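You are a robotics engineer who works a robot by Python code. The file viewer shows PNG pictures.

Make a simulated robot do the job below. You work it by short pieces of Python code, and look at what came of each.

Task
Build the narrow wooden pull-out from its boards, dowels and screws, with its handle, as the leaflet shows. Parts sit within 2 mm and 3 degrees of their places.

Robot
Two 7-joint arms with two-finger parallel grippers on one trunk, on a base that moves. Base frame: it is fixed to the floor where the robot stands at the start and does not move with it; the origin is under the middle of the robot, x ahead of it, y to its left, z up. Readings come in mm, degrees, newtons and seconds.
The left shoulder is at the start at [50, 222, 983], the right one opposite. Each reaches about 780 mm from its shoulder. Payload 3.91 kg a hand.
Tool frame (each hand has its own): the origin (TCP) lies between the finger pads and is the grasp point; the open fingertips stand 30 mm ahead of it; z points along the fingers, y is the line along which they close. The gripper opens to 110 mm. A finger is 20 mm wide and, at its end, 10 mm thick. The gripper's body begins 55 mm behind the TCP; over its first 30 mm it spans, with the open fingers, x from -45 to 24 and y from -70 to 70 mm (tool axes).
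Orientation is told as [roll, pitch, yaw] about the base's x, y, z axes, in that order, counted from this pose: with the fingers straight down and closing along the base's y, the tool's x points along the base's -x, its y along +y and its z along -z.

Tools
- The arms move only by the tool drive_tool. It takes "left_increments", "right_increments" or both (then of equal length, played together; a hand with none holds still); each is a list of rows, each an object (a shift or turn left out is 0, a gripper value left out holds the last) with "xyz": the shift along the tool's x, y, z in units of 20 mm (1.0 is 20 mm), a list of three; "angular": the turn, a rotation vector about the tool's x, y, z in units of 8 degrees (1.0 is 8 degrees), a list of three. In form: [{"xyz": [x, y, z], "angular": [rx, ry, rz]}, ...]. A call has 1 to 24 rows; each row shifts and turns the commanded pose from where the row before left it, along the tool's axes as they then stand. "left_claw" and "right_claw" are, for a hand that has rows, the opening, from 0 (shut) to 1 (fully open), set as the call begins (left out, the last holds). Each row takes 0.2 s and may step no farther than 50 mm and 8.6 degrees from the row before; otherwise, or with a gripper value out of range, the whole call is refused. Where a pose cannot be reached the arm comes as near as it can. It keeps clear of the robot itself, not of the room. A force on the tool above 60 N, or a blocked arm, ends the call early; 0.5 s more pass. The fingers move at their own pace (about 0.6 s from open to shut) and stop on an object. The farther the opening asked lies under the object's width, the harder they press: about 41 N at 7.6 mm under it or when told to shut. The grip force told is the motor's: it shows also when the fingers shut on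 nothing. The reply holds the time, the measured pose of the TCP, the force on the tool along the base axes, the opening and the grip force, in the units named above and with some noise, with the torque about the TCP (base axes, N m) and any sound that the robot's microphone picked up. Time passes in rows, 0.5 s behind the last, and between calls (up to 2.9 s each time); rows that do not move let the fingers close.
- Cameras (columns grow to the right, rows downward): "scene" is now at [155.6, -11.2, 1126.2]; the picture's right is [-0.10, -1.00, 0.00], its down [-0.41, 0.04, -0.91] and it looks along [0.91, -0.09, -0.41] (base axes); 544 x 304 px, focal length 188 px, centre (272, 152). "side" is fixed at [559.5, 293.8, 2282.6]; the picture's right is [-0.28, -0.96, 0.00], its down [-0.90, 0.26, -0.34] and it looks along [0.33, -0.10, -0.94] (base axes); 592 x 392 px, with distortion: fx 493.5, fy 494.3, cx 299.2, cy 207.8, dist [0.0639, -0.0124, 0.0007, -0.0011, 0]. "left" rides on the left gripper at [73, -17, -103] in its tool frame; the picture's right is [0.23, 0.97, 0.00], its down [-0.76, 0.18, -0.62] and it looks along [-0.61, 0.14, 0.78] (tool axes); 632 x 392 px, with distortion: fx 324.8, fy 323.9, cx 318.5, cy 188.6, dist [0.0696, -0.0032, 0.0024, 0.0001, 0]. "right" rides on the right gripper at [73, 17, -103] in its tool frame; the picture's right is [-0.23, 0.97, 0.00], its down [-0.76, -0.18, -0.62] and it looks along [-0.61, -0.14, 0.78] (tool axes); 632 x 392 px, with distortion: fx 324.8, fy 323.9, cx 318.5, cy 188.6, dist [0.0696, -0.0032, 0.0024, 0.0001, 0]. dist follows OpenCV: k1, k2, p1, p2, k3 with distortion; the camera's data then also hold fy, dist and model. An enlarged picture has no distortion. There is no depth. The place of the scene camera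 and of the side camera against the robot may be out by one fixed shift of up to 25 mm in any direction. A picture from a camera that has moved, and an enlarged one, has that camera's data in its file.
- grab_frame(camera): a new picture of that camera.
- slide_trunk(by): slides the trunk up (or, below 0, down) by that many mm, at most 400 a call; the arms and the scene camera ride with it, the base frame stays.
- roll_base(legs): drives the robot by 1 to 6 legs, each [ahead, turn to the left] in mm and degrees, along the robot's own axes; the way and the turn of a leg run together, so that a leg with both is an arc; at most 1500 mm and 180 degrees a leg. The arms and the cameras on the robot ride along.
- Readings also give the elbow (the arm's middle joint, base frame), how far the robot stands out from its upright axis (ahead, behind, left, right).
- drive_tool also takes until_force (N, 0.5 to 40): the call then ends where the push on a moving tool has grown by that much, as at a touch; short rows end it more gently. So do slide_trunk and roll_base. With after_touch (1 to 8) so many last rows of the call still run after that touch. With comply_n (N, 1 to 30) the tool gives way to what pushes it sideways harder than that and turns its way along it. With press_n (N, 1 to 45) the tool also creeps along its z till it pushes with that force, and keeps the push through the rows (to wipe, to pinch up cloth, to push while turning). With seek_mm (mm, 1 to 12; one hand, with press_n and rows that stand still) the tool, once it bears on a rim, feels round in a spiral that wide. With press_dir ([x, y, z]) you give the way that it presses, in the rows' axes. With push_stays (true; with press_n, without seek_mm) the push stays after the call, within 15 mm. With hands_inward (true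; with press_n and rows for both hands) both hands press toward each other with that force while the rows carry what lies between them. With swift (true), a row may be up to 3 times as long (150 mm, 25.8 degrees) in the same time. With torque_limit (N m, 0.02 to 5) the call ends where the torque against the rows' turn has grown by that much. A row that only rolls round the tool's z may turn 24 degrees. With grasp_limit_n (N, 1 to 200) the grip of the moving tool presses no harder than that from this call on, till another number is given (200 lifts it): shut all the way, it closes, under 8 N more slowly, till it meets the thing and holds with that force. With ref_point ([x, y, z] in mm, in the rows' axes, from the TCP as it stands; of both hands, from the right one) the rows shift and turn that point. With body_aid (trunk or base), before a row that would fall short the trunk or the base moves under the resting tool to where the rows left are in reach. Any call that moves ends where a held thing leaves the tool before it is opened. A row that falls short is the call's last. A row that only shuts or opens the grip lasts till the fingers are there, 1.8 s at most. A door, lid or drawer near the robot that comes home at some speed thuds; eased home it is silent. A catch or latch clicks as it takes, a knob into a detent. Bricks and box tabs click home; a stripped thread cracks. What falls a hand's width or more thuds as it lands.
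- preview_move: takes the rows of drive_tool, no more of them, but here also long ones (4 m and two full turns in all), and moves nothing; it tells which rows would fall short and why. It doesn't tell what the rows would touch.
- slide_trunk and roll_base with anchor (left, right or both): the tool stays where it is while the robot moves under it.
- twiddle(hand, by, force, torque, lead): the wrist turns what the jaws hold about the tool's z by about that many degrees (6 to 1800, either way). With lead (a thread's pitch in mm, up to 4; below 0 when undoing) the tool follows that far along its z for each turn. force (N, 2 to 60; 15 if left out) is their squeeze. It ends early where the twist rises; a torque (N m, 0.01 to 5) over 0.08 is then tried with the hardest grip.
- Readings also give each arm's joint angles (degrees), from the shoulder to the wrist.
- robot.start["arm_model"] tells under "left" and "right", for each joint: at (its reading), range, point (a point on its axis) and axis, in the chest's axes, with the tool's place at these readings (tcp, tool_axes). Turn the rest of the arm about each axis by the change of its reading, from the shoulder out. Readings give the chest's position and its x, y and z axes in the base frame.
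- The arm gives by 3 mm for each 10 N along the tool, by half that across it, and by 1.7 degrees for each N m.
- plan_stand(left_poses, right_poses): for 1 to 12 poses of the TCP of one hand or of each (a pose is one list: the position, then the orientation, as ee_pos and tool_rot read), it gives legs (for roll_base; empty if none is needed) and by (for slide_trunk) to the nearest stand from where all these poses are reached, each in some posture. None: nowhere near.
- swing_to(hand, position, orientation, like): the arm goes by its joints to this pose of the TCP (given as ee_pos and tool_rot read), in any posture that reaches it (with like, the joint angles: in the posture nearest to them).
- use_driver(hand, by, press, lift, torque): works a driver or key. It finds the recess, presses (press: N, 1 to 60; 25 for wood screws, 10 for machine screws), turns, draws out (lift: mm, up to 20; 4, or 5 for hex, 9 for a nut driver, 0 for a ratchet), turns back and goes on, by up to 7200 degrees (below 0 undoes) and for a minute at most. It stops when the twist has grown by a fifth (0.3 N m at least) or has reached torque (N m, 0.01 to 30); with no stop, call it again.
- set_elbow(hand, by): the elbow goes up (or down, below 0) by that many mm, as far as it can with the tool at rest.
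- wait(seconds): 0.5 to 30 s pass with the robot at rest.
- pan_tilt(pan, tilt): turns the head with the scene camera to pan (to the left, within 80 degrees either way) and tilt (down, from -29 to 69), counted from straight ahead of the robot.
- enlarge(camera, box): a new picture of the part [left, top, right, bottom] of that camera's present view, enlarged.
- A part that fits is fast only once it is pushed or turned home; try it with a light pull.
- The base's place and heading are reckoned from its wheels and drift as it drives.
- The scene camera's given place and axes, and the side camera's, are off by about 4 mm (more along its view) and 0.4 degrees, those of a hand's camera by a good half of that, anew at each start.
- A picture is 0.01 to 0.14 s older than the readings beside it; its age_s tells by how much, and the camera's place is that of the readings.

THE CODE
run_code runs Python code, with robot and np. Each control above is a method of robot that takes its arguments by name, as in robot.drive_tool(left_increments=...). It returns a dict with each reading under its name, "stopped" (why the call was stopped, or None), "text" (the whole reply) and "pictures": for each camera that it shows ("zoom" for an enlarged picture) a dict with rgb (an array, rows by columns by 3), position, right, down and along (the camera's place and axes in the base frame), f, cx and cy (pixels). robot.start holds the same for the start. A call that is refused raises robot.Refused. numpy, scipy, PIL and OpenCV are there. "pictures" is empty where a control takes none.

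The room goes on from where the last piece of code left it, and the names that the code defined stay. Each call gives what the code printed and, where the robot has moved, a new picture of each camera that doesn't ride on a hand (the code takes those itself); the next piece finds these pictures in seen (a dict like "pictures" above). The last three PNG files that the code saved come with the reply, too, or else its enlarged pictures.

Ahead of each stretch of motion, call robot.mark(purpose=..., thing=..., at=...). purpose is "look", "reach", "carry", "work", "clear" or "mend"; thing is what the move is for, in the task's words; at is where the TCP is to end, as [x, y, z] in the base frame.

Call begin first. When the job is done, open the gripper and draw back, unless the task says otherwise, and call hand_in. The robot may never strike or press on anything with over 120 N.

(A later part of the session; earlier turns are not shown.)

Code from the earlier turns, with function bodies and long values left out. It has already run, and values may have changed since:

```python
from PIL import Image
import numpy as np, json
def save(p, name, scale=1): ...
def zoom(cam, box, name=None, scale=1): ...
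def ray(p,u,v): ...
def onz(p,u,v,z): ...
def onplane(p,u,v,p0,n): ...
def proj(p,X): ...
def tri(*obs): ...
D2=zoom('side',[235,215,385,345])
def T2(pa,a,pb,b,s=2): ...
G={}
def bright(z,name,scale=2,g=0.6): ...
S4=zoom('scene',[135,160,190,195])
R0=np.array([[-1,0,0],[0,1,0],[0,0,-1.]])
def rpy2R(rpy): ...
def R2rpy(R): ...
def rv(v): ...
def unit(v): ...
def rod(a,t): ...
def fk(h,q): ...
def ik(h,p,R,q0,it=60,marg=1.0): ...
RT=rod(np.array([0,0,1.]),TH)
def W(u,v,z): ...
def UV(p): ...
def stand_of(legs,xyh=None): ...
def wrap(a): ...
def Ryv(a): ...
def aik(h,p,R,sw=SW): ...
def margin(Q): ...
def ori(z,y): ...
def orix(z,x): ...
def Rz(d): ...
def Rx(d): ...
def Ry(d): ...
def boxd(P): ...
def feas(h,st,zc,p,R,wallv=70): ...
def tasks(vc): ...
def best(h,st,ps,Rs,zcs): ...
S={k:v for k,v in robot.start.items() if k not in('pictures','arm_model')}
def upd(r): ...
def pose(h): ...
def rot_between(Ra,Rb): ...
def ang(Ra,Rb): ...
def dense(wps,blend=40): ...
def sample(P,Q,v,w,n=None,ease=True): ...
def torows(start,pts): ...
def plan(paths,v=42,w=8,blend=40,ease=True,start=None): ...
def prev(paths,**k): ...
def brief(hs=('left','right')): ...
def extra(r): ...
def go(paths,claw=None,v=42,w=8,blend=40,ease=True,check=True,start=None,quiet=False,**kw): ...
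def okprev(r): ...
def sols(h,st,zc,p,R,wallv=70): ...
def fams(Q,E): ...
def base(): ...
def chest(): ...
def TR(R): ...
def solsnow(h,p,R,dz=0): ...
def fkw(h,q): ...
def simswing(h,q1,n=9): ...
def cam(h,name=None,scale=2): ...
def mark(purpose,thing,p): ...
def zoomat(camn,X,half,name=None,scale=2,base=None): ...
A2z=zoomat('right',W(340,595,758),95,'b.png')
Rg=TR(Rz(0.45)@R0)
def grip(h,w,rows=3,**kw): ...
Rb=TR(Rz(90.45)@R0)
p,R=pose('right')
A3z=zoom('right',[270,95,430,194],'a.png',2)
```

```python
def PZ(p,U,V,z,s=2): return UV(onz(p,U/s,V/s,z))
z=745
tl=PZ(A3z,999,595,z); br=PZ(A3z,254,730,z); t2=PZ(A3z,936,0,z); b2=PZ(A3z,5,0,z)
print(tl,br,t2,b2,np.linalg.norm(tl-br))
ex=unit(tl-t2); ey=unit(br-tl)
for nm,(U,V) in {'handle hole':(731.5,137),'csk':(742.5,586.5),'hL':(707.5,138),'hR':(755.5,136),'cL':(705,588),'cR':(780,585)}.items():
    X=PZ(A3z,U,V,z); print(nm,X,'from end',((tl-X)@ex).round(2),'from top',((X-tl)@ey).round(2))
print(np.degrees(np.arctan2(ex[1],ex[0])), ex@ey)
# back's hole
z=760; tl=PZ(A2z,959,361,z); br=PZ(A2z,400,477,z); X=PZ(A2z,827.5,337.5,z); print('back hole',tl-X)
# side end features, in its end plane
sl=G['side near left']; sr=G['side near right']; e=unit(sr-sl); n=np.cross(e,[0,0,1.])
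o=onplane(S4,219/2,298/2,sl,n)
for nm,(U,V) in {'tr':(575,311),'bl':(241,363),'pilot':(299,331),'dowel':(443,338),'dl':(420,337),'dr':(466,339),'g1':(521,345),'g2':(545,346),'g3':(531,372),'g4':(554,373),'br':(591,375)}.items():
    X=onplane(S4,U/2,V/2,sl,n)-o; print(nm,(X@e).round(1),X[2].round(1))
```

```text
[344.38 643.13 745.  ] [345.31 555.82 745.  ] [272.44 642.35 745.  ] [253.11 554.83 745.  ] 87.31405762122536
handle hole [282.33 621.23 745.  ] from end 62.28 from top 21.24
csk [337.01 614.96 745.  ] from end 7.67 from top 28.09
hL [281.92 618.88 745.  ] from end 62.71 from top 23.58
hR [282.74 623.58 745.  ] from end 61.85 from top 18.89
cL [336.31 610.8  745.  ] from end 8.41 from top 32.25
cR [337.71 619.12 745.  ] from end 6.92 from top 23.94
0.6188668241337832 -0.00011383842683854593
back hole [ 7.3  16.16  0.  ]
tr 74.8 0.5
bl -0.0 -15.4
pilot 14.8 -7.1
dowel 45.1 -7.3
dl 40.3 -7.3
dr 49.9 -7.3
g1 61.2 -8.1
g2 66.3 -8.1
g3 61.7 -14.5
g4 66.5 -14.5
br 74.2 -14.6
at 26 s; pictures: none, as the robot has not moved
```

```python
Rg=TR(Rz(0.6)@R0)
go({'right':[(W(274,598.7,820),Rg),(W(274,598.7,775),Rg)]},claw={'right':106},v=30)
go({'right':[(W(274,598.7,762),Rg)]},v=5,until_force=6)
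grip('right',0,1)
Rh=TR(Rz(90.6)@R0)
LP2=TR(orix([1,0,0],[0,-1,0])); LP1=TR(orix([1,0,0],[0,1,0]))
for u,v,z in [(100,960,1020),(60,960,1000),(130,930,1020)]:
    print(u,v,z)
    Q,E=solsnow('right',W(u,v,z),Rh); print('  R  ',fams(Q,E))
    for R in (LP2,LP1):
        Q,E=solsnow('left',W(u-48.5,v-40,z-24.5),R); print('  L  ',fams(Q,E) if len(Q) else None)
for zc in (1100,1200):
  for R in (LP1,LP2):
    Q,E=sols('left',(-280,330,58),zc,(-40,565,737 if R is LP1 else 1020),RT.T@R); print('final',zc,fams(Q,E))
```

```text
right: uvz [273.84 598.87 775.3 ] z_ax [ 0.01  0.   -1.  ] x_ax [-1.   -0.01 -0.01] F [-0.77 -0.29  0.6 ] T [-0.01  0.01 -0.02] w 106.5 g 0.1
    q [103.5, 68.2, 129.7, 104.1, 100.7, 38.3, 94.6] elbow [ 234.06  773.25 1193.1 ]
right: uvz [273.08 599.39 761.2 ] z_ax [-0.    0.01 -1.  ] x_ax [-1.   -0.01  0.  ] F [-0.1  -0.01 -0.3 ] T [-0.02 -0.06 -0.02] w 106.5 g 0.0
    q [105.3, 71.4, 131.4, 102.0, 99.0, 34.6, 94.3] elbow [ 238.76  755.26 1193.4 ]
right: uvz [273.18 599.4  761.1 ] z_ax [-0.    0.01 -1.  ] x_ax [-1.   -0.01  0.  ] F [-0.22  0.18  0.8 ] T [ 0.1  -0.31  0.06] w 86.4 g 40.6
    q [105.3, 71.5, 131.3, 102.0, 99.1, 34.8, 94.1] elbow [ 238.76  755.26 1193.4 ]
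100 960 1020
  R   n=16 m=20 q=[  92.   86.  -87.  121.  -87.   95. -145.] E=[ 251.  715. 1185.]
      n=16 m=23 q=[ -43.   95.   46.  121.  -85.   91. -145.] E=[ 250.  713. 1202.]
      n=16 m=20 q=[ 92.  86. -87. 121.  93. -95.  35.] E=[ 251.  715. 1185.]
      n=16 m=23 q=[-43.  95.  46. 121.  95. -91.  35.] E=[ 250.  713. 1202.]
  L   n=30 m=14 q=[  52.   -9.  -89.   81.  -61.    2. -157.] E=[-426.  895. 1004.]
      n=30 m=14 q=[ 52.  -9. -89.  81. 119.  -2.  23.] E=[-426.  895. 1004.]
  L   n=30 m=14 q=[ 52.  -9. -89.  81. -61.   2.  23.] E=[-426.  895. 1004.]
      n=30 m=14 q=[  52.   -9.  -89.   81.  119.   -2. -157.] E=[-426.  895. 1004.]
60 960 1000
  R   n=14 m=19 q=[  78.   81.  -75.  125.  -90.   93. -137.] E=[ 246.  740. 1174.]
      n=15 m=19 q=[ -44.  102.   41.  125.  -85.   82. -137.] E=[ 243.  739. 1226.]
      n=14 m=19 q=[ 78.  81. -75. 125.  90. -93.  43.] E=[ 246.  740. 1174.]
      n=15 m=19 q=[-44. 102.  41. 125.  95. -82.  43.] E=[ 243.  739. 1226.]
  L   n=32 m=22 q=[ 52.  -1. -92.  87.  29.   3. 113.] E=[-465.  899. 1000.]
      n=33 m=21 q=[ 47.  -2. -86.  87. 115.  -5.  21.] E=[-465.  882.  980.]
  L   n=33 m=22 q=[ 49.  -1. -89.  87. -35.   3.  -5.] E=[-465.  891.  990.]
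      n=32 m=21 q=[  47.   -2.  -86.   87.  115.   -5. -159.] E=[-465.  882.  980.]
130 930 1020
  R   n=25 m=14 q=[142.  -7. 133. 123.  48.  44. 103.] E=[ -70.  865. 1408.]
      n=18 m=21 q=[  55.   96.  -52.  123.  -85.   91. -151.] E=[ 253.  669. 1203.]
      n=23 m=14 q=[ 142.   -7.  133.  123. -132.  -44.  -77.] E=[ -70.  865. 1408.]
      n=19 m=21 q=[ 55.  96. -52. 123.  95. -91.  29.] E=[ 253.  669. 1203.]
  L   n=24 m=8 q=[  49.  -15.  -89.   78. -152.    2.  -69.] E=[-397.  879.  997.]
      n=23 m=8 q=[ 49. -15. -89.  78.  28.  -2. 111.] E=[-397.  879.  997.]
  L   n=23 m=8 q=[  49.  -15.  -89.   78. -152.    2.  111.] E=[-397.  879.  997.]
      n=24 m=8 q=[ 49. -15. -89.  78.  28.  -2. -69.] E=[-397.  879.  997.]
final 1100 n=29 m=50 q=[  21.   27.  -83.   94.   70.   25. -132.] E=[-488.  636.  844.]
      n=27 m=50 q=[  21.   27.  -83.   94. -110.  -25.   48.] E=[-488.  636.  844.]
final 1100 n=29 m=4 q=[   4.    0.  -40.  140. -157.   54. -101.] E=[-414.  513.  804.]
      n=39 m=4 q=[  4.   0. -40. 140.  23. -54.  79.] E=[-414.  513.  804.]
final 1200 n=28 m=39 q=[  20.   16.  -89.   65.   49.   40. -108.] E=[-443.  609.  927.]
      n=23 m=39 q=[  25.   16.  -97.   65. -122.  -43.   68.] E=[-433.  624.  934.]
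final 1200 n=28 m=15 q=[  -5.   12.  -42.  129. -148.   30. -113.] E=[-488.  504.  906.]
      n=29 m=15 q=[ -5.  12. -42. 129.  32. -30.  67.] E=[-488.  504.  906.]
at 30 s; pictures: scene, side
```

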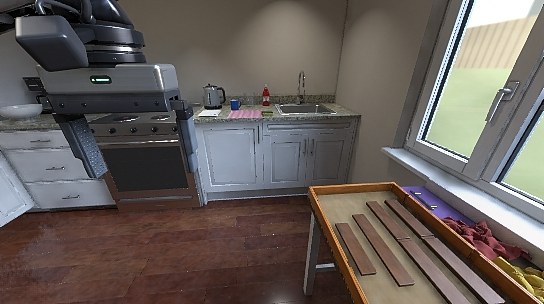

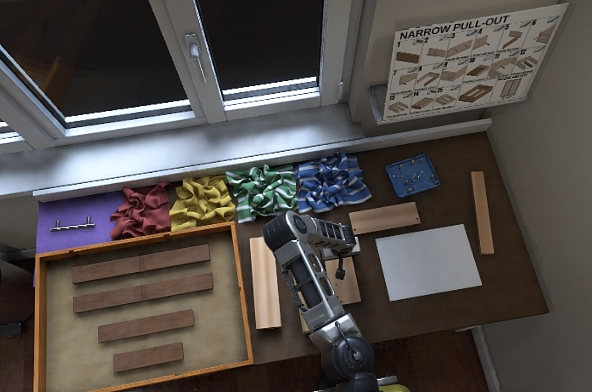

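```python
pr,Rr=pose('right'); pl,Rl=pose('left')
def handover(u,v,z,yaw):
    Rh=TR(Rz(yaw)@R0); P=W(u,v,z)
    # board in right tool frame: centre 39 mm toward +x, mid-plane 23.5 ahead, top edge at +y 43.5
    edge=P+Rh@np.array([39,43.5,23.5]); zl=-Rh[:,1]
    return P,Rh,edge,orix(zl,Rh[:,0])
for u,v,z,yaw in [(130,930,1020,90),(150,880,1010,70),(170,900,1020,70),(150,870,1020,55),(120,900,1020,70)]:
    P,Rh,edge,RL=handover(u,v,z,yaw)
    r=prev({'right':[pr+[0,0,150],(W(270,620,1040),TR(Rz(10)@R0)),(P,Rh)]}); 
    r2=prev({'left':[(edge-RL[:,2]*150+[0,0,20],RL),(edge-RL[:,2]*5,RL)]})
    print(u,v,z,yaw,UV(edge),'\n  ',r['text'][:170],'\n  ',r2['text'][:170])
```

```text
130 930 1020 90 [ 86.5 891.  996.5] 
   every row is in reach 
   every row is in reach
150 880 1010 70 [ 95.78 858.23 986.5 ] 
   every row is in reach 
   left hand would fall short: row 17 (row 17: the arm would meet the robot's body; short by 13.0 mm and 0.0 degrees; another posture of the arm reaches the last pose; with 
170 900 1020 70 [115.78 878.23 996.5 ] 
   every row is in reach 
   left hand would fall short: row 16, 17 (row 16: the arm would meet the robot's body; short by 27.0 mm and 0.0 degrees; the last pose is in reach with the trunk moved by -
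150 870 1020 55 [ 92.  863.  996.5] 
   every row is in reach 
   left hand would fall short: row 15, 16, 17 (row 15: the arm would meet the robot's body; short by 40.0 mm and 0.0 degrees; no clear posture reaches the last pose from her
120 900 1020 70 [ 65.78 878.23 996.5 ] 
   every row is in reach 
   every row is in reach
at 30 s; pictures: scene, side
```

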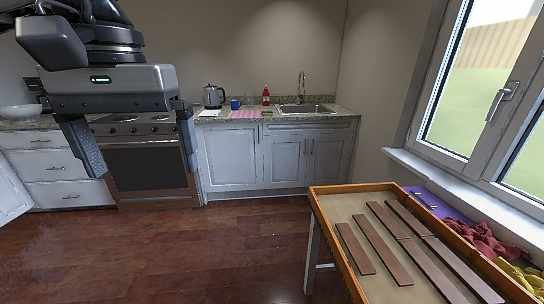

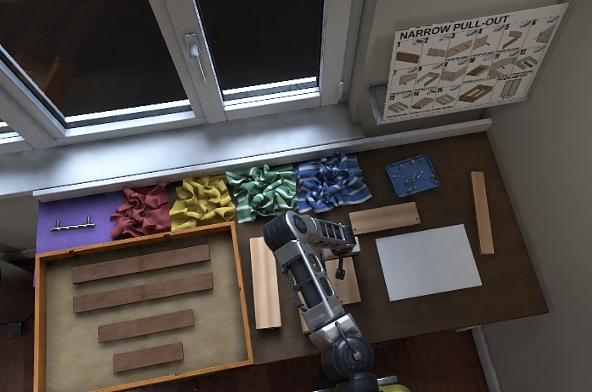

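```python
P,Rh,edge,RL=handover(130,930,1020,90)
mark('carry','front board (hand-over to turn it over)',P)
go({'right':[pr+[0,0,150],(W(270,620,1040),TR(Rz(10)@R0)),(P,Rh)],'left':[(edge-RL[:,2]*150+[0,0,20],RL),(edge-RL[:,2]*85,RL)]},claw={'left':45})
L1=cam('left','a.png')
```

```text
right: uvz [ 131.27  929.72 1017.1 ] z_ax [-0.   -0.01 -1.  ] x_ax [ 0.   -1.    0.01] F [-0.54  0.34 -1.8 ] T [ 0.1  -0.01  0.03] w 86.4 g 41.3
    q [111.1, -23.2, 104.5, 122.8, 76.0, 75.1, 85.7] elbow [-149.23  934.37 1275.5 ]
left: uvz [  3.23 891.14 997.3 ] z_ax [ 1. -0.  0.] x_ax [-0. -1. -0.] F [0.17 0.32 0.  ] T [ 0.02 -0.02 -0.02] w 44.6 g 0.1
    q [46.2, 0.8, -86.1, 96.5, -137.5, 6.6, -86.0] elbow [-478.19  879.44  975.9 ]
at 35 s; pictures: scene, side, a.png
```

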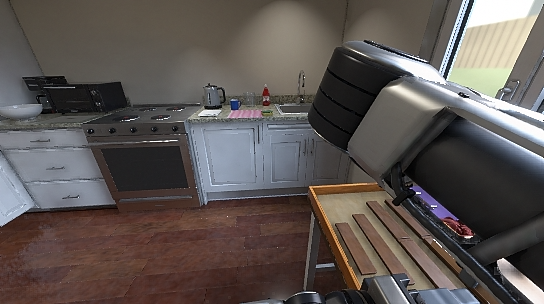

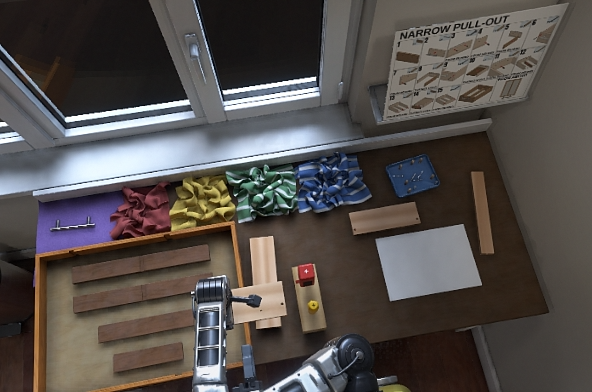

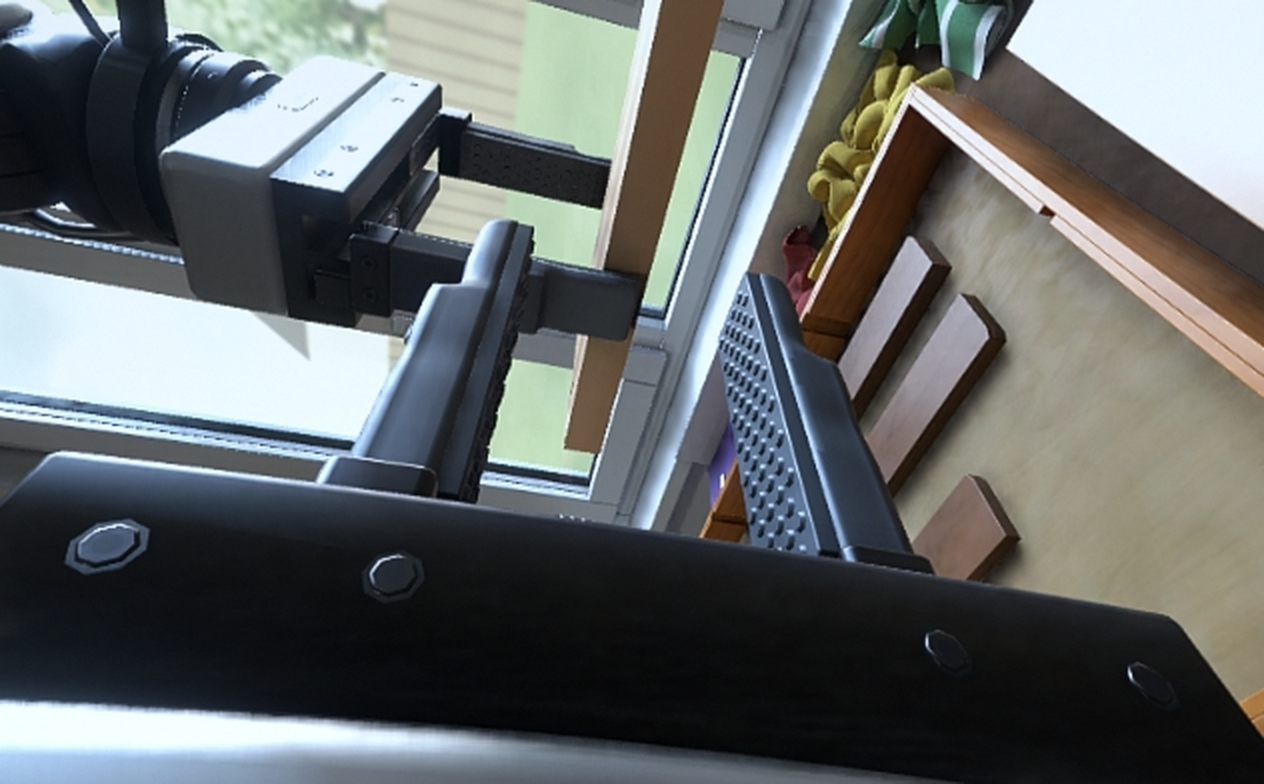

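```python
from PIL import ImageDraw
def overlay(p,segs=(),pts=(),name='a.png',scale=2,g=1.0):
    a=p['rgb']
    if g!=1: a=((a/255.)**g*255).astype(np.uint8)
    im=Image.fromarray(a).resize((a.shape[1]*scale,a.shape[0]*scale),Image.LANCZOS); d=ImageDraw.Draw(im)
    def ok(X):
        Y=np.array(X)-p['position']; return Y@p['along']>0.3*np.linalg.norm(Y)
    for A_,B_ in segs:
        L=[tuple(proj(p,A_+(B_-A_)*t)*scale) for t in np.linspace(0,1,12) if ok(A_+(B_-A_)*t)]
        if len(L)>1: d.line(L,fill=(0,255,0),width=1)
    for X in pts:
        if ok(X):
            u,v=proj(p,X)*scale; d.line([(u-6,v),(u+6,v)],fill=(255,0,0)); d.line([(u,v-6),(u,v+6)],fill=(255,0,0))
    im.save(name)
def boxsegs(o,R,lo,hi):
    import itertools
    C={c:o+R@np.array([(lo,hi)[c[i]][i] for i in range(3)],float) for c in itertools.product((0,1),repeat=3)}
    return [(C[a],C[b]) for a in C for b in C if sum(abs(x-y) for x,y in zip(a,b))==1 and a<b]
pr,Rr=pose('right')
overlay(L1,boxsegs(pr,Rr,(-71.5,-43.5,16),(148.5,43.5,31)))
```

```text
at 35 s; pictures: a.png
```

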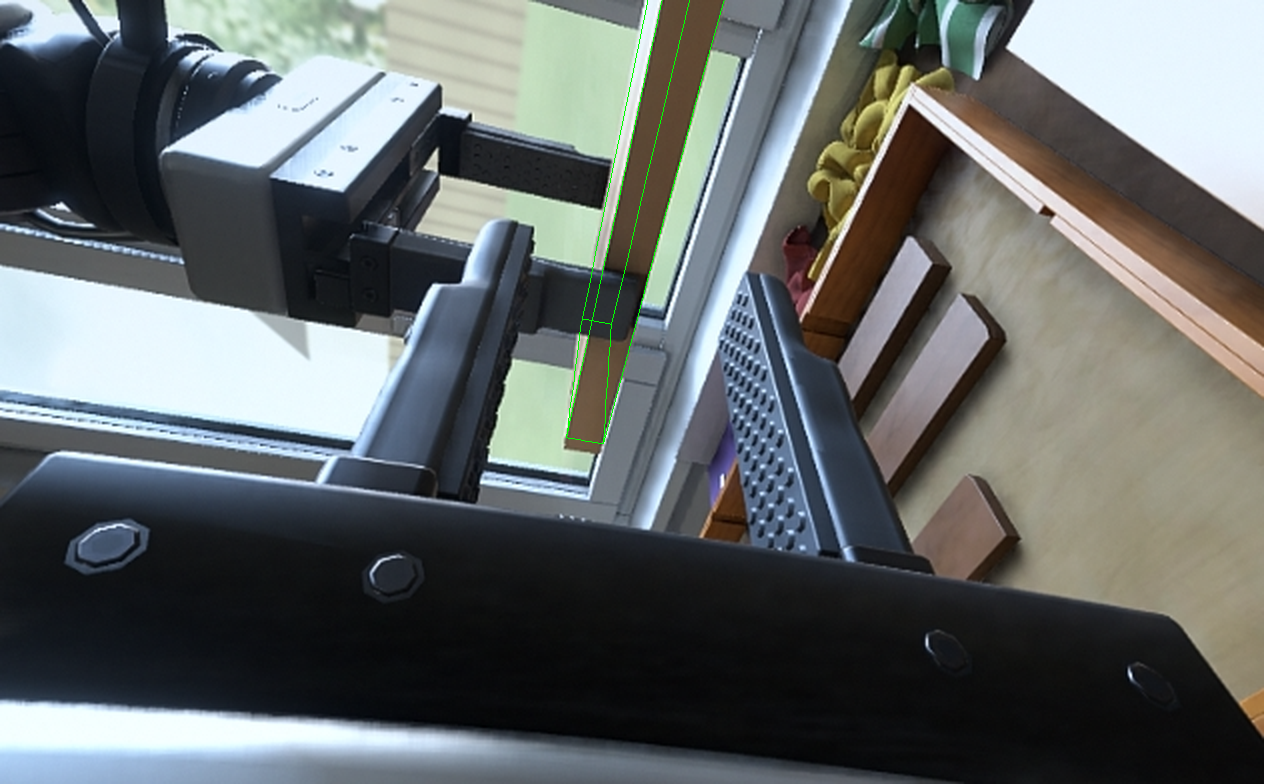

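```python
edge=pr+Rr@np.array([38.5,43.5,23.5]); RL=orix(-Rr[:,1],Rr[:,0])
mark('reach','front board (top edge)',edge-RL[:,2]*6)
go({'left':[(edge-RL[:,2]*6,RL)]},claw={'left':36},v=25)
grip('left',0,1); brief(['right'])
pl,Rl=pose('left'); pr,Rr=pose('right')
FinL=(Rl.T@(pr+Rr@np.array([38.5,43.5,23.5])-pl), Rl.T@Rr); print(FinL)
```

```text
left: uvz [ 81.33 891.81 992.8 ] z_ax [ 1.    0.01 -0.01] x_ax [ 0.01 -1.    0.01] F [-0.66 -1.28 -0.6 ] T [-0.03 -0.    0.  ] w 35.7 g 0.1
    q [48.0, -14.8, -88.3, 77.8, -135.7, 3.3, -86.2] elbow [-397.2   878.52  992.1 ]
left: uvz [ 80.14 891.68 993.7 ] z_ax [ 1.    0.01 -0.01] x_ax [ 0.01 -1.    0.01] F [ 0.63 -0.23  0.3 ] T [ 0.02  0.   -0.04] w 14.5 g 41.0
    q [48.0, -14.6, -88.3, 78.0, -135.7, 3.3, -86.2] elbow [-399.1   874.79  992.2 ]
right: uvz [ 131.3   929.42 1017.  ] z_ax [-0.   -0.01 -1.  ] x_ax [ 0.   -1.    0.01] F [-0.99 -0.11 -2.6 ] T [ 0.04 -0.03 -0.02] w 86.4 g 41.0
    q [111.1, -23.2, 104.5, 122.8, 76.0, 75.2, 85.7] elbow [-149.23  934.37 1275.5 ]
(array([ 1.09, -0.32,  7.64]), array([[ 1.  , -0.01, -0.  ],
       [ 0.  ,  0.  ,  1.  ],
       [-0.01, -1.  ,  0.  ]]))
at 37 s; pictures: scene, side
```

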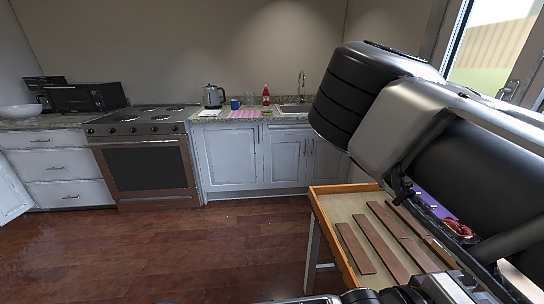

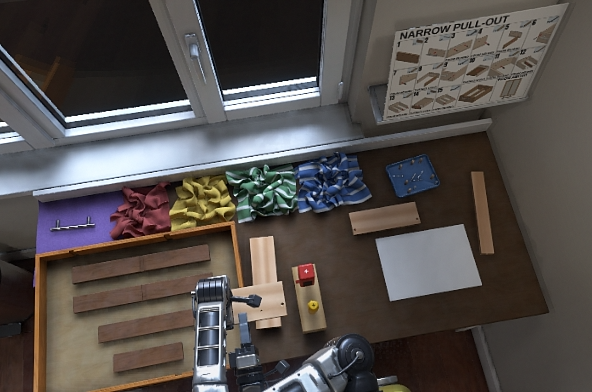

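```python
mark('clear','front board',W(200,900,1075))
grip('right',106,1)
pr,Rr=pose('right'); pl,Rl=pose('left')
go({'right':[pr+RT@[5,-5,40],W(210,900,1080)]},blend=20)
mark('carry','front board (turn it inner face up)',W(-110,930,1010))
go({'left':[(W(-20,905,1000),TR(Rx(-10))@RT.T@Rl),(W(-90,925,1010),TR(Rx(-95))@RT.T@LP2),(W(-110,930,1010),LP1)]})
r=upd(robot.pan_tilt(pan=-35,tilt=66)); extra(r)
```

```text
right: uvz [ 131.49  929.54 1017.  ] z_ax [-0.   -0.01 -1.  ] x_ax [ 0.   -1.    0.01] F [-0.52  0.14  0.4 ] T [-0.01 -0.   -0.01] w 106.6 g 0.0
    q [111.1, -23.2, 104.4, 122.8, 76.0, 75.2, 85.7] elbow [-146.74  934.54 1279.6 ]
right: uvz [ 208.91  901.77 1083.1 ] z_ax [-0.01 -0.01 -1.  ] x_ax [ 0.   -1.    0.01] F [ 0.78  0.19 -0.7 ] T [ 0.01 -0.02  0.  ] w 106.6 g 0.1
    q [117.3, -8.6, 94.6, 113.1, 64.5, 79.8, 79.9] elbow [ -73.92  934.73 1318.  ]
left: uvz [-111.57  927.66 1008.6 ] z_ax [1.   0.   0.01] x_ax [-0.  1.  0.] F [-0.09 -0.11 -1.9 ] T [-0.03  0.11  0.02] w 14.5 g 40.9
    q [49.0, 22.1, -82.3, 110.6, -71.6, 7.9, 33.3] elbow [-584.58  878.96  998.3 ]
at 46 s; pictures: scene, side
```

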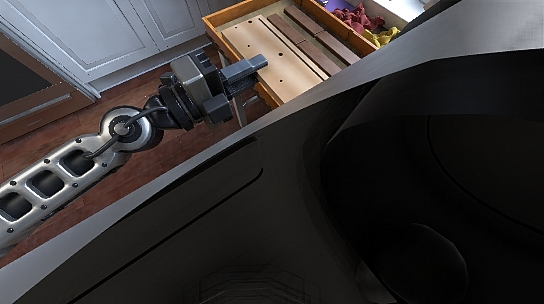

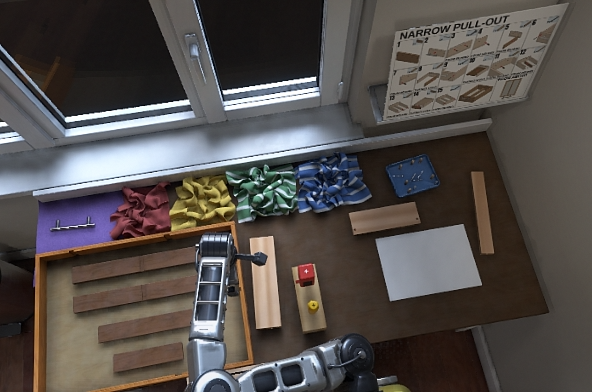

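```python
Z=zoom('scene',[205,8,345,115],'a.png',3)
print({k:v for k,v in Z.items() if k!='rgb'}, UV(Z['position']))
c=cam('left','b.png')
```

```text
{'position': array([ 420.1,  246.2, 1254.8]), 'right': array([ 0.76, -0.65,  0.  ]), 'down': array([-0.59, -0.7 , -0.41]), 'along': array([ 0.26,  0.31, -0.91]), 'f': 532.9, 'cx': 263.5, 'cy': 409.1, 'age_s': 0.037} [-226.8   715.63 1254.8 ]
at 46 s; pictures: a.png, b.png
```

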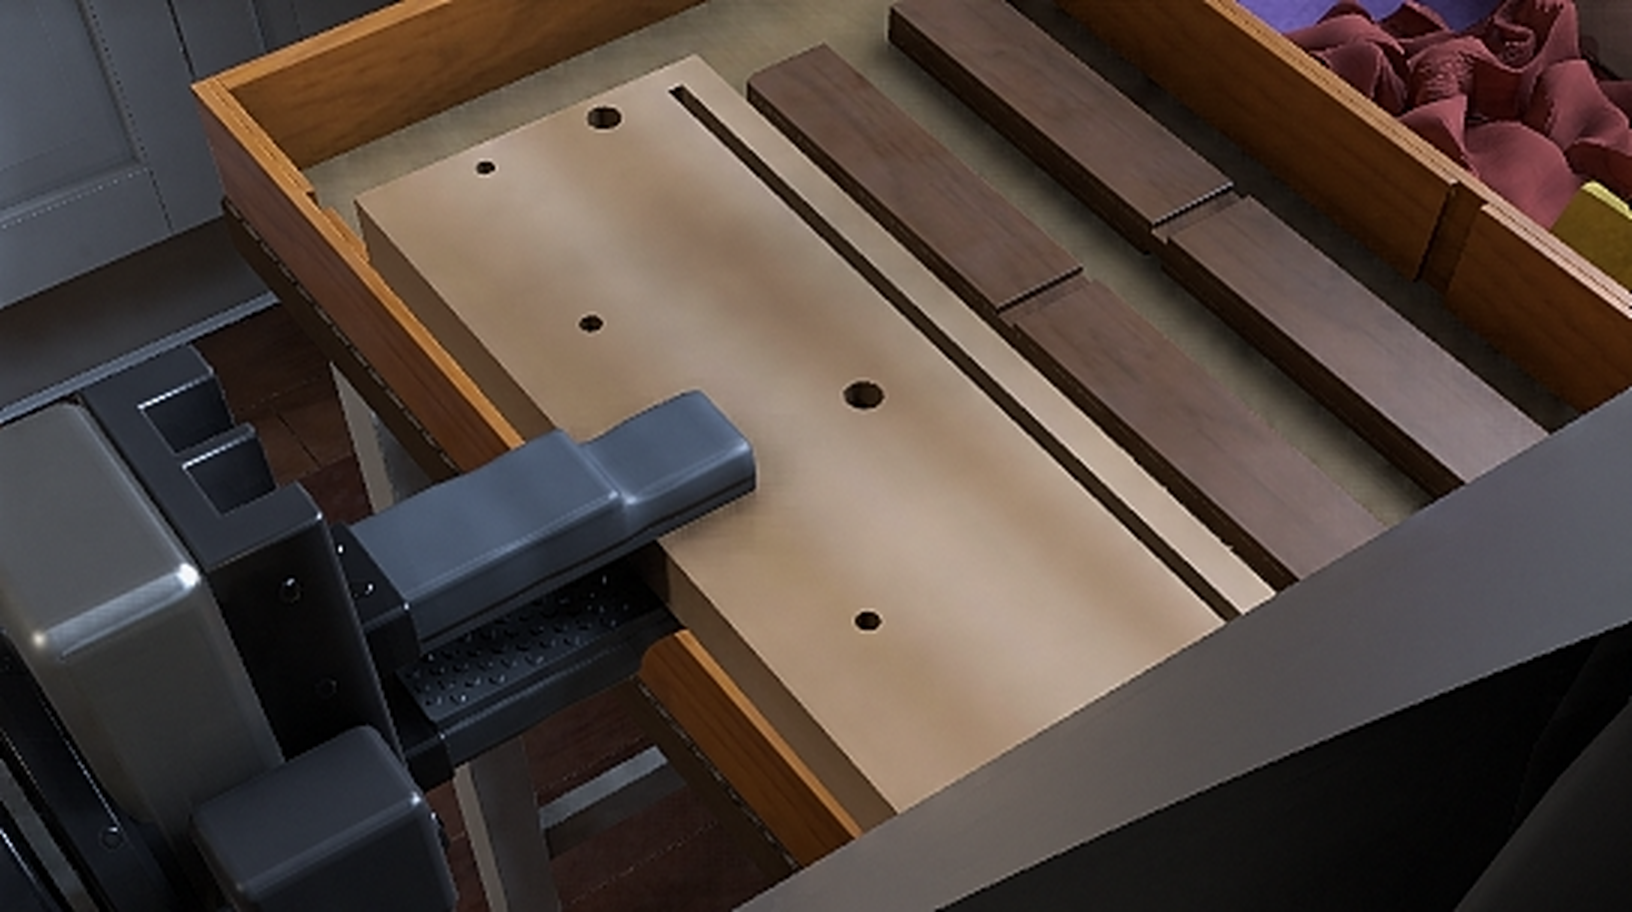

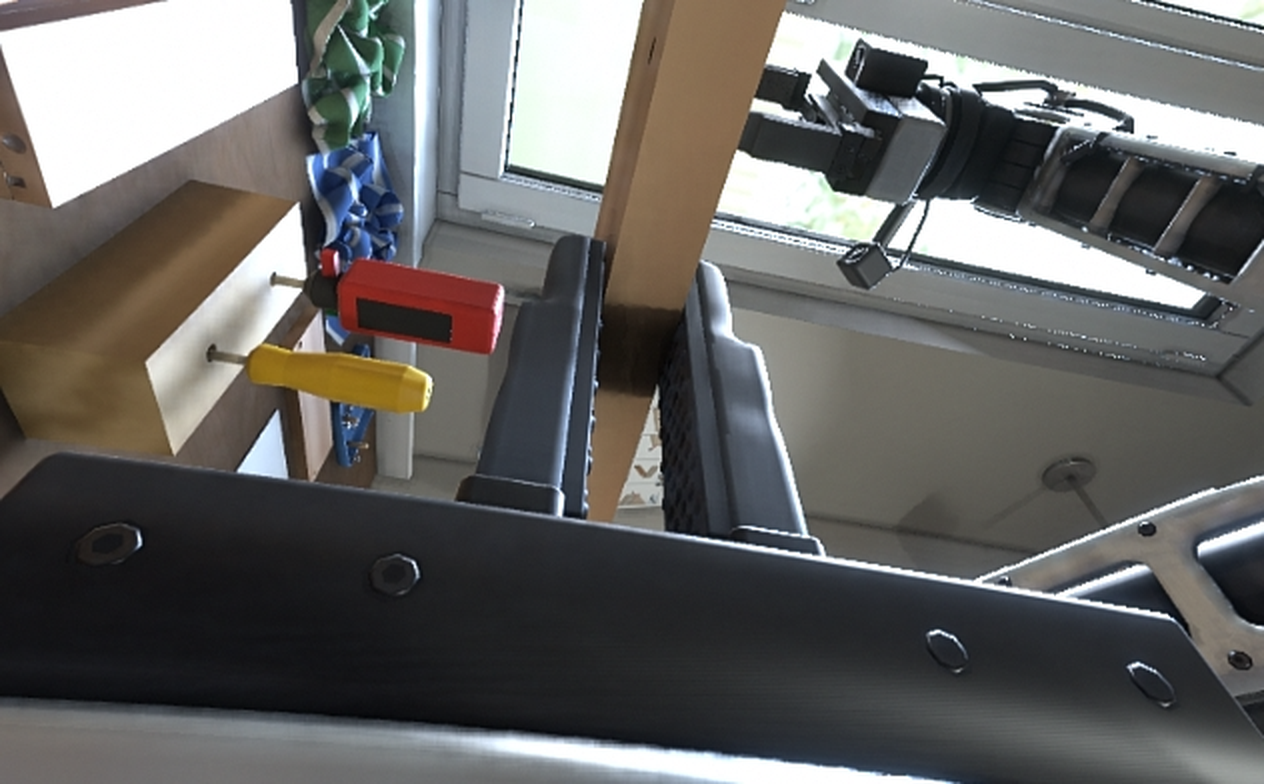

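```python
pts={'TL':(356,198),'BL':(697,54),'screw':(485.5,167.5),'dowel':(604,117.5),'hL':(591,323),'hR':(868,620.5),'mid':(864,395),'g_in':(668,91),'g_out':(682,85),'g_in2':(1224,620),'g_out2':(1242,612),'top2':(900,808),'bot2':(1275,594),'dl':(586,118),'dr':(622,117),'hl':(854,620.5),'hr':(882,620.5)}
for z in (1016,1030,1038):
    X={k:PZ(Z,*v,z,3) for k,v in pts.items()}; print(z,np.linalg.norm(X['hL']-X['hR']),np.linalg.norm(X['TL']-X['BL']))
z=1016; s=96/np.linalg.norm(PZ(Z,*pts['hL'],z,3)-PZ(Z,*pts['hR'],z,3)); z=Z['position'][2]-(Z['position'][2]-z)*s
X={k:PZ(Z,*v,z,3) for k,v in pts.items()}; c0=(X['hL']+X['hR'])/2; ex=unit(X['hL']-X['hR']); ey=np.cross(ex,[0,0,1.])
print(z,c0)
for k in X: print(k,((X[k]-c0)@ex).round(1),((X[k]-c0)@ey+21.2).round(1))
for nm,a,b in [('red top',(497,318),(569,343)),('yellow top',(426,393),(614,547))]:
    o,d=ray(D2,b[0]/2,b[1]/2); o=o+[0,0,-20]; o2,d2=ray(c,a[0]/2,a[1]/2)
    t=np.linalg.lstsq(np.c_[d,-d2],o2-o,rcond=None)[0]; print(nm,UV(o+t[0]*d),UV(o2+t[1]*d2))
for nm,(U,V) in {'red hole':(274,279),'yellow hole':(212,353),'blk near left':(146,361),'blk near right':(170,455)}.items(): print(nm,PZ(c,U,V,800))
```

```text
1016 103.88427210140968 93.73712173121402
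1030 97.79390439027163 88.24164558281768
1038 94.31369426962148 85.10137349801992
1034.1236691534857 [ -92.67  937.03 1034.12]
TL 109.2 0.5
BL 109.8 87.1
screw 102.4 28.1
dowel 102.4 58.0
hL 48.0 21.2
hR -48.0 21.2
mid -0.1 54.6
g_in 102.3 74.6
g_out 102.4 78.3
g_in2 -84.6 74.6
g_out2 -85.0 78.6
top2 -85.4 1.1
bot2 -85.1 86.5
dl 104.5 54.7
dr 100.4 61.4
hl -46.6 19.1
hr -49.4 23.3
red top [195.86 708.86 952.09] [200.45 715.39 952.75]
yellow top [108.47 703.77 922.17] [112.39 708.02 922.52]
red hole [194.37 717.32 800.  ]
yellow hole [109.64 715.02 800.  ]
blk near left [ 57.29 749.28 800.  ]
blk near right [ 55.13 683.29 800.  ]
at 46 s; pictures: none, as the robot has not moved
```

```python
base()
for tilt in (0,15):
    R=TR(Ry(-tilt)@Rz(86)@R0)
    r=robot.plan_stand(right_poses=[list(W(517,1409,736)-R[:,2]*25)+list(R2rpy(R))]); print(r['legs'],r['by'],None if r['legs'] is None else stand_of(r['legs'],S['robot x, y, heading']))
print(UV(onz(c,0,0,0)))
r=upd(robot.pan_tilt(pan=-35,tilt=40))
sc=cam('scene','a.png',2)
```

```text
base uvpsi [-267.5   620.49] 90.7 chest [372.0, 153.6, 1182.5] stands out [410.0, 293.0, 372.0, 548.0] trunk [-424.0, 58.0]
[[0.0, -8.1], [530.3, 0.0], [0.0, 8.1]] -300.0 [-199. 1146.   91.]
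[[0.0, -8.1], [530.3, 0.0], [0.0, 8.1]] -300.0 [-199. 1146.   91.]
[1113.23  538.27    0.  ]
at 48 s; pictures: scene, side, a.png
```

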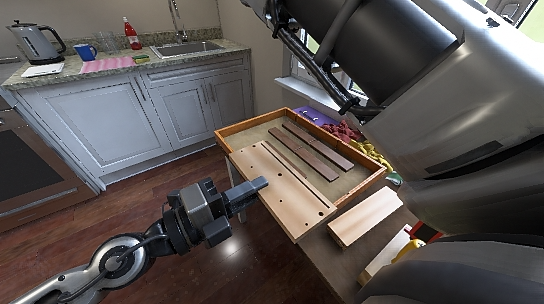

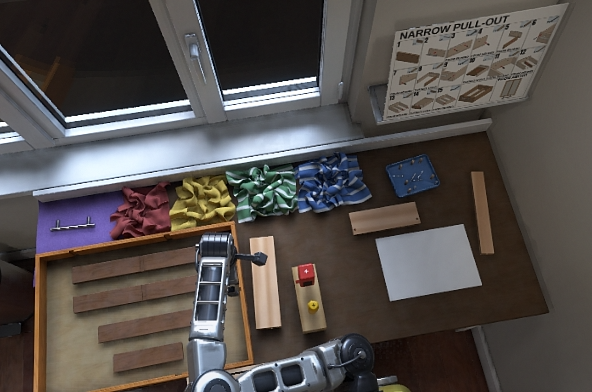

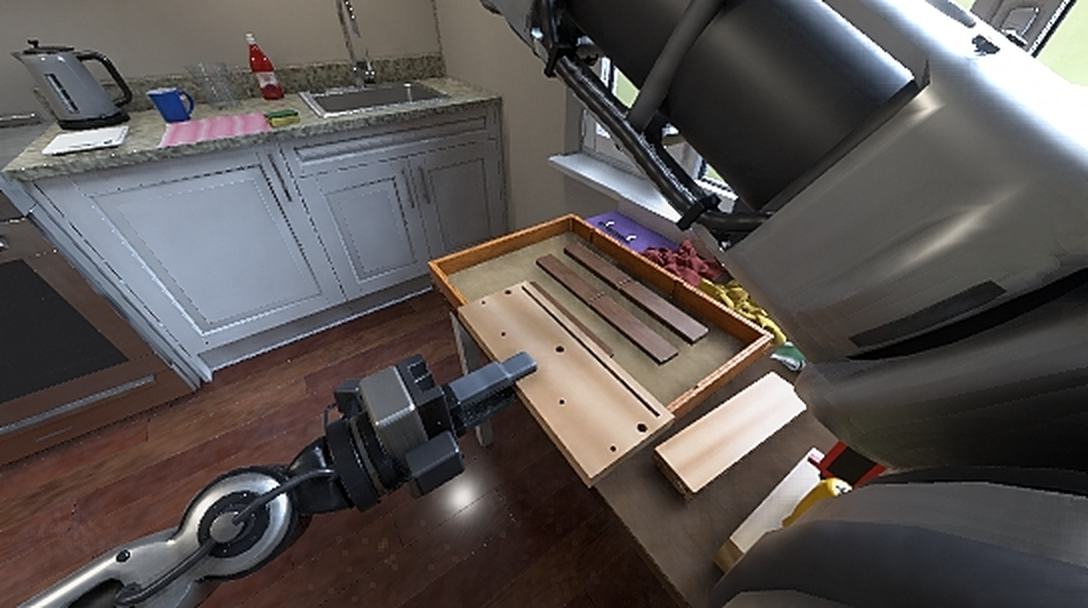

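```python
print('leg foot',PZ(sc,487,445,-0+20))
mark('reach','handle',W(517,1409,761))
r=upd(robot.roll_base(legs=[[272,-13],[272,12]])); extra(r); print(r['stopped'])
r=upd(robot.slide_trunk(by=-100)); extra(r); print(r['stopped'])
base(); brief()
Rhd=TR(Rz(86)@R0)
for z in (900,761):
    Q,E=solsnow('right',W(517,1400,z),Rhd); print(z,fams(Q,E))
Q,E=solsnow('right',W(500,1380,900),Rhd); print(Q[::3].round())
```

```text
leg foot [  21.92 1453.74   20.  ]
None
None
base uvpsi [-212.39 1158.29] 90.3 chest [484.3, 688.9, 1082.0] stands out [410.0, 293.0, 373.0, 548.0] trunk [-324.0, 158.0]
left: uvz [ -53.55 1472.01  909.5 ] z_ax [ 1.   -0.01  0.  ] x_ax [0.01 1.   0.  ] F [-0.5  -0.05 -2.1 ] T [-0.01  0.06  0.  ] w 14.5 g 41.1
    q [49.4, 22.2, -82.7, 110.5, -70.4, 7.6, 32.4] elbow [-529.55 1431.23  901.  ]
right: uvz [ 267.49 1440.96  983.3 ] z_ax [-0.   -0.01 -1.  ] x_ax [-0.02 -1.    0.01] F [ 0.08 -0.7   0.2 ] T [ 0.02 -0.03 -0.01] w 106.6 g 0.0
    q [117.4, -8.7, 94.6, 113.1, 64.4, 79.8, 80.0] elbow [ -13.84 1477.71 1213.8 ]
900 n=61 m=40 q=[114.  46. 107.  54.  55.  74.  92.] E=[ 236. 1393. 1157.]
      n=44 m=40 q=[  5. 107. -40.  54. -55.  74. 136.] E=[ 299. 1223. 1157.]
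      n=54 m=39 q=[ 112.   45.  105.   54. -121.  -76.  -89.] E=[ 235. 1398. 1150.]
      n=37 m=39 q=[  9. 106. -40.  54. 121. -76. -43.] E=[ 301. 1219. 1151.]
761 n=64 m=44 q=[-12.  84. -10.  46. -79.  70. 138.] E=[ 306. 1226. 1044.]
      n=13 m=9 q=[-57.  99.   2.  46. -42.  58. 130.] E=[ 305. 1262. 1090.]
      n=73 m=44 q=[-12.  84. -10.  46. 101. -70. -42.] E=[ 306. 1226. 1044.]
      n=9 m=9 q=[-57.  99.   2.  46. 138. -58. -50.] E=[ 305. 1262. 1090.]
[[ 142.   49.  117.   64. -161.  -60.  -77.]
 [ 133.   46.  113.   64. -148.  -62.  -84.]
 [ 125.   44.  109.   64. -135.  -66.  -90.]
 [ 117.   42.  104.   64. -124.  -71.  -94.]
 [ 109.   41.  100.   64. -113.  -77.  -97.]
 [ 100.   40.   95.   64. -102.  -83.  -99.]
 [  92.   40.   90.   64.  -92.  -90. -100.]
 [  84.   40.   85.   64.  -82.  -96. -100.]
 [  76.   41.   80.   64.  -72. -103.  -98.]
 [  68.   42.   75.   64.  -61. -108.  -95.]
 [  59.   44.   70.   64.  -49. -114.  -91.]
 [ -21.   71.   56.   64.   57. -110.  -40.]
 [ -39.   74.   63.   64.   68. -104.  -37.]
 [ -62.   76.   75.   64.   79.  -98.  -35.]
 [ 153.   53.  122.   64.    0.   58.  113.]
 [ 144.   50.  119.   64.   14.   59.  105.]
 [ 136.   47.  115.   64.   28.   61.   98.]
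 [ 128.   45.  111.   64.   41.   65.   92.]
 [ 119.   43.  106.   64.   53.   70.   87.]
 [ 111.   41.  101.   64.   64.   75.   84.]
 [ 103.   40.   96.   64.   74.   81.   81.]
 [  95.   40.   91.   64.   85.   88.   80.]
 [  87.   40.   86.   64.   95.   94.   80.]
 [  79.   41.   81.   64.  105.  100.   81.]
 [  70.   42.   77.   64.  116.  107.   84.]
 [  62.   43.   72.   64.  127.  112.   87.]
 [ -16.   70.   54.   64. -127.  112.  139.]
 [ -32.   73.   60.   64. -115.  106.  142.]
 [ -53.   76.   70.   64. -105.  100.  144.]
 [ 165.   58.  126.   64.  -18.   60.  123.]
 [ 156.   54.  123.   64.   -4.   58.  115.]
 [ -44.  133.  -65.   64. -152.  -61.  -82.]
 [ -52.  135.  -69.   64. -139.  -65.  -88.]
 [ -61.  137.  -74.   64. -127.  -70.  -93.]
 [ 169.  112. -127.   64.   50. -114.  -43.]
 [ 154.  108. -122.   64.   61. -108.  -39.]
 [ 134.  105. -114.   64.   72. -102.  -36.]
 [ 109.  103. -100.   64.   82.  -96.  -35.]
 [  82.  103.  -83.   64.   92.  -90.  -35.]
 [  56.  105.  -68.   64.  102.  -83.  -35.]
 [  35.  107.  -59.   64.  113.  -77.  -37.]
 [  19.  111.  -54.   64.  124.  -71.  -41.]
 [   6.  115.  -52.   64.  136.  -66.  -45.]
 [  -5.  119.  -53.   64.  148.  -62.  -51.]
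 [ -15.  122.  -54.   64.  162.  -60.  -57.]
 [ -33.  129.  -60.   64.   10.   59.  108.]
 [ -41.  132.  -64.   64.   23.   60.  100.]
 [ -50.  135.  -68.   64.   36.   64.   94.]
 [ -58.  137.  -72.   64.   49.   68.   89.]
 [ -66.  138.  -77.   64.   60.   73.   85.]
 [ 159.  109. -124.   64. -123.  110.  140.]
 [ 141.  106. -117.   64. -112.  104.  143.]
 [ 118.  104. -105.   64. -101.   98.  145.]
 [  91.  103.  -89.   64.  -91.   92.  146.]
 [  64.  104.  -73.   64.  -81.   85.  145.]
 [  42.  106.  -61.   64.  -71.   79.  143.]
 [  24.  110.  -55.   64.  -60.   73.  141.]
 [  10.  113.  -53.   64.  -48.   68.  137.]
 [  -1.  117.  -52.   64.  -36.   64.  131.]
 [ -11.  121.  -54.   64.  -23.   60.  125.]
 [ -21.  125.  -56.   64.   -9.   59.  118.]]
at 53 s; pictures: scene, side
```

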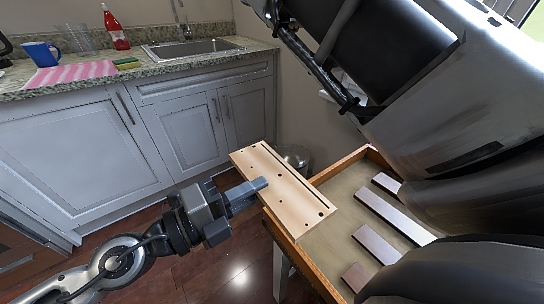

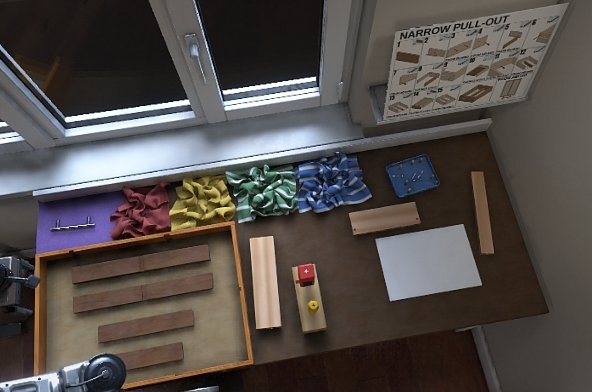

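```python
Ph=W(505,1360,890)
Q,E=solsnow('right',Ph,Rhd)
m=(Q[:,2]<0)&(Q[:,5]>0)&(Q[:,4]<0)&(Q[:,0]>0)&(Q[:,0]<60); print(Q[m].round(),E[m].round())
q1=Q[m][np.argmin(np.abs(Q[m][:,0]-30))]; print(q1); simswing('right',q1,11)
```

```text
[[ 56. 107. -73.  65. -75.  80. 142.]
 [ 49. 108. -70.  65. -71.  78. 142.]
 [ 43. 108. -67.  65. -68.  76. 141.]
 [ 37. 109. -65.  65. -64.  74. 140.]
 [ 31. 110. -63.  65. -60.  72. 139.]
 [ 26. 111. -61.  65. -57.  70. 138.]
 [ 21. 112. -60.  65. -53.  68. 136.]
 [ 16. 113. -59.  65. -49.  67. 135.]
 [ 12. 114. -58.  65. -45.  65. 133.]
 [  7. 115. -58.  65. -41.  64. 131.]
 [  3. 116. -58.  65. -37.  62. 129.]] [[ 301. 1161. 1125.]
 [ 300. 1164. 1134.]
 [ 299. 1168. 1143.]
 [ 298. 1172. 1151.]
 [ 296. 1177. 1160.]
 [ 295. 1183. 1168.]
 [ 293. 1189. 1175.]
 [ 291. 1195. 1182.]
 [ 289. 1202. 1189.]
 [ 287. 1210. 1195.]
 [ 284. 1218. 1200.]]
[ 31.27 110.09 -63.01  64.84 -60.4   71.97 138.79]
0.0 tcp [ 267. 1441.  984.] z [-0.   -0.01 -1.  ] wrist [ 268. 1442. 1174.] elbow [ -15. 1478. 1217.]
0.1 tcp [ 336. 1325. 1028.] z [ 0.11 -0.36 -0.93] wrist [ 316. 1394. 1204.] elbow [  46. 1492. 1181.]
0.2 tcp [ 355. 1220. 1118.] z [ 0.09 -0.72 -0.68] wrist [ 338. 1358. 1248.] elbow [ 104. 1490. 1141.]
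0.3 tcp [ 321. 1169. 1238.] z [-0.08 -0.95 -0.29] wrist [ 336. 1350. 1294.] elbow [ 158. 1472. 1103.]
0.4 tcp [ 253. 1201. 1351.] z [-0.37 -0.92  0.13] wrist [ 323. 1377. 1327.] elbow [ 205. 1439. 1071.]
0.5 tcp [ 184. 1314. 1409.] z [-0.68 -0.6   0.42] wrist [ 313. 1428. 1329.] elbow [ 244. 1396. 1051.]
0.6 tcp [ 148. 1465. 1376.] z [-0.9  -0.1   0.43] wrist [ 318. 1485. 1294.] elbow [ 274. 1347. 1044.]
0.7 tcp [ 170. 1590. 1252.] z [-0.92  0.37  0.13] wrist [ 345. 1519. 1227.] elbow [ 296. 1296. 1052.]
0.8 tcp [ 256. 1624. 1082.] z [-0.72  0.59 -0.36] wrist [ 393. 1512. 1151.] elbow [ 307. 1247. 1075.]
0.9 tcp [ 381. 1540.  938.] z [-0.37  0.44 -0.81] wrist [ 452. 1455. 1093.] elbow [ 307. 1206. 1112.]
1.0 tcp [ 505. 1360.  890.] z [ 0. -0. -1.] wrist [ 505. 1360. 1080.] elbow [ 296. 1177. 1160.]
at 53 s; pictures: none, as the robot has not moved
```

```python
go({'right':[(W(440,1380,940),Rhd),(W(505,1350,880),Rhd)]},claw={'right':34})
B1=cam('right','a.png')
```

```text
right: uvz [ 504.24 1347.87  880.  ] z_ax [-0. -0. -1.] x_ax [-0.06 -1.    0.  ] F [-0.33  0.27 -0.1 ] T [-0.01 -0.02 -0.01] w 34.4 g 0.1
    q [107.7, 43.8, 101.1, 66.1, 67.9, 74.5, 78.3] elbow [ 230.78 1405.31 1139.1 ]
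at 55 s; pictures: scene, side, a.png
```

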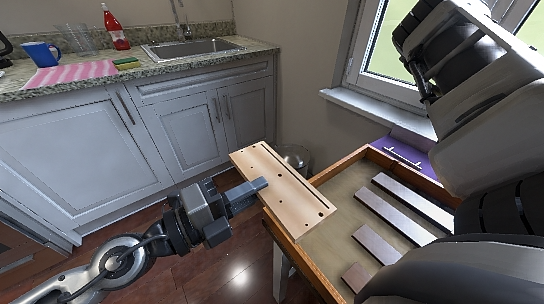

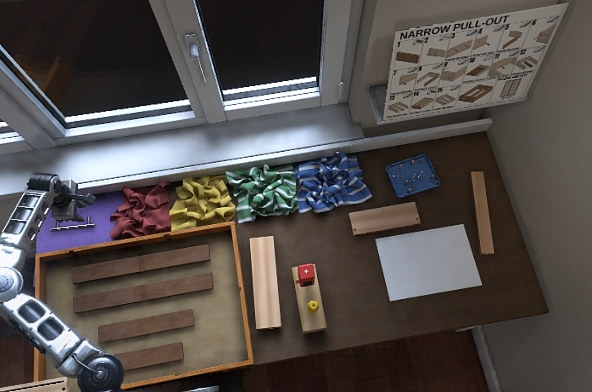

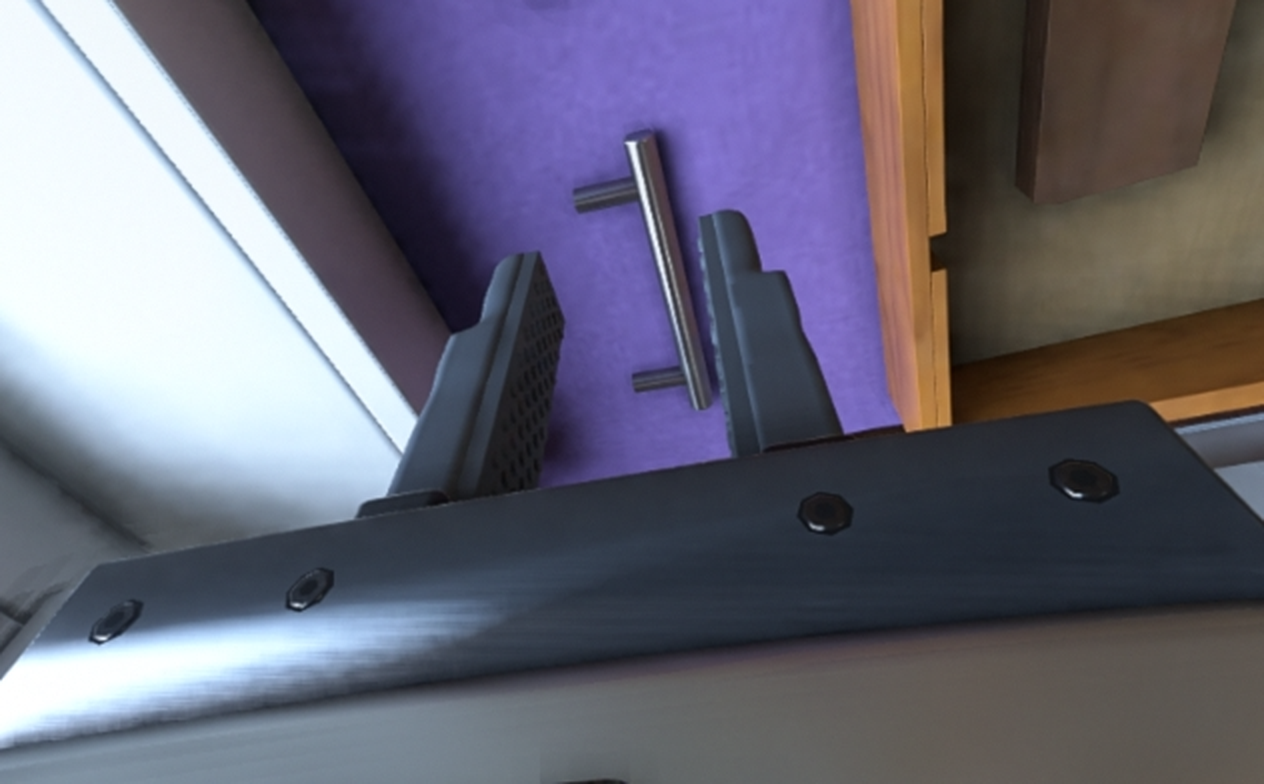

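```python
B1z=zoom('right',[200,55,450,212],'a.png',2)
```

```text
at 55 s; pictures: a.png
```

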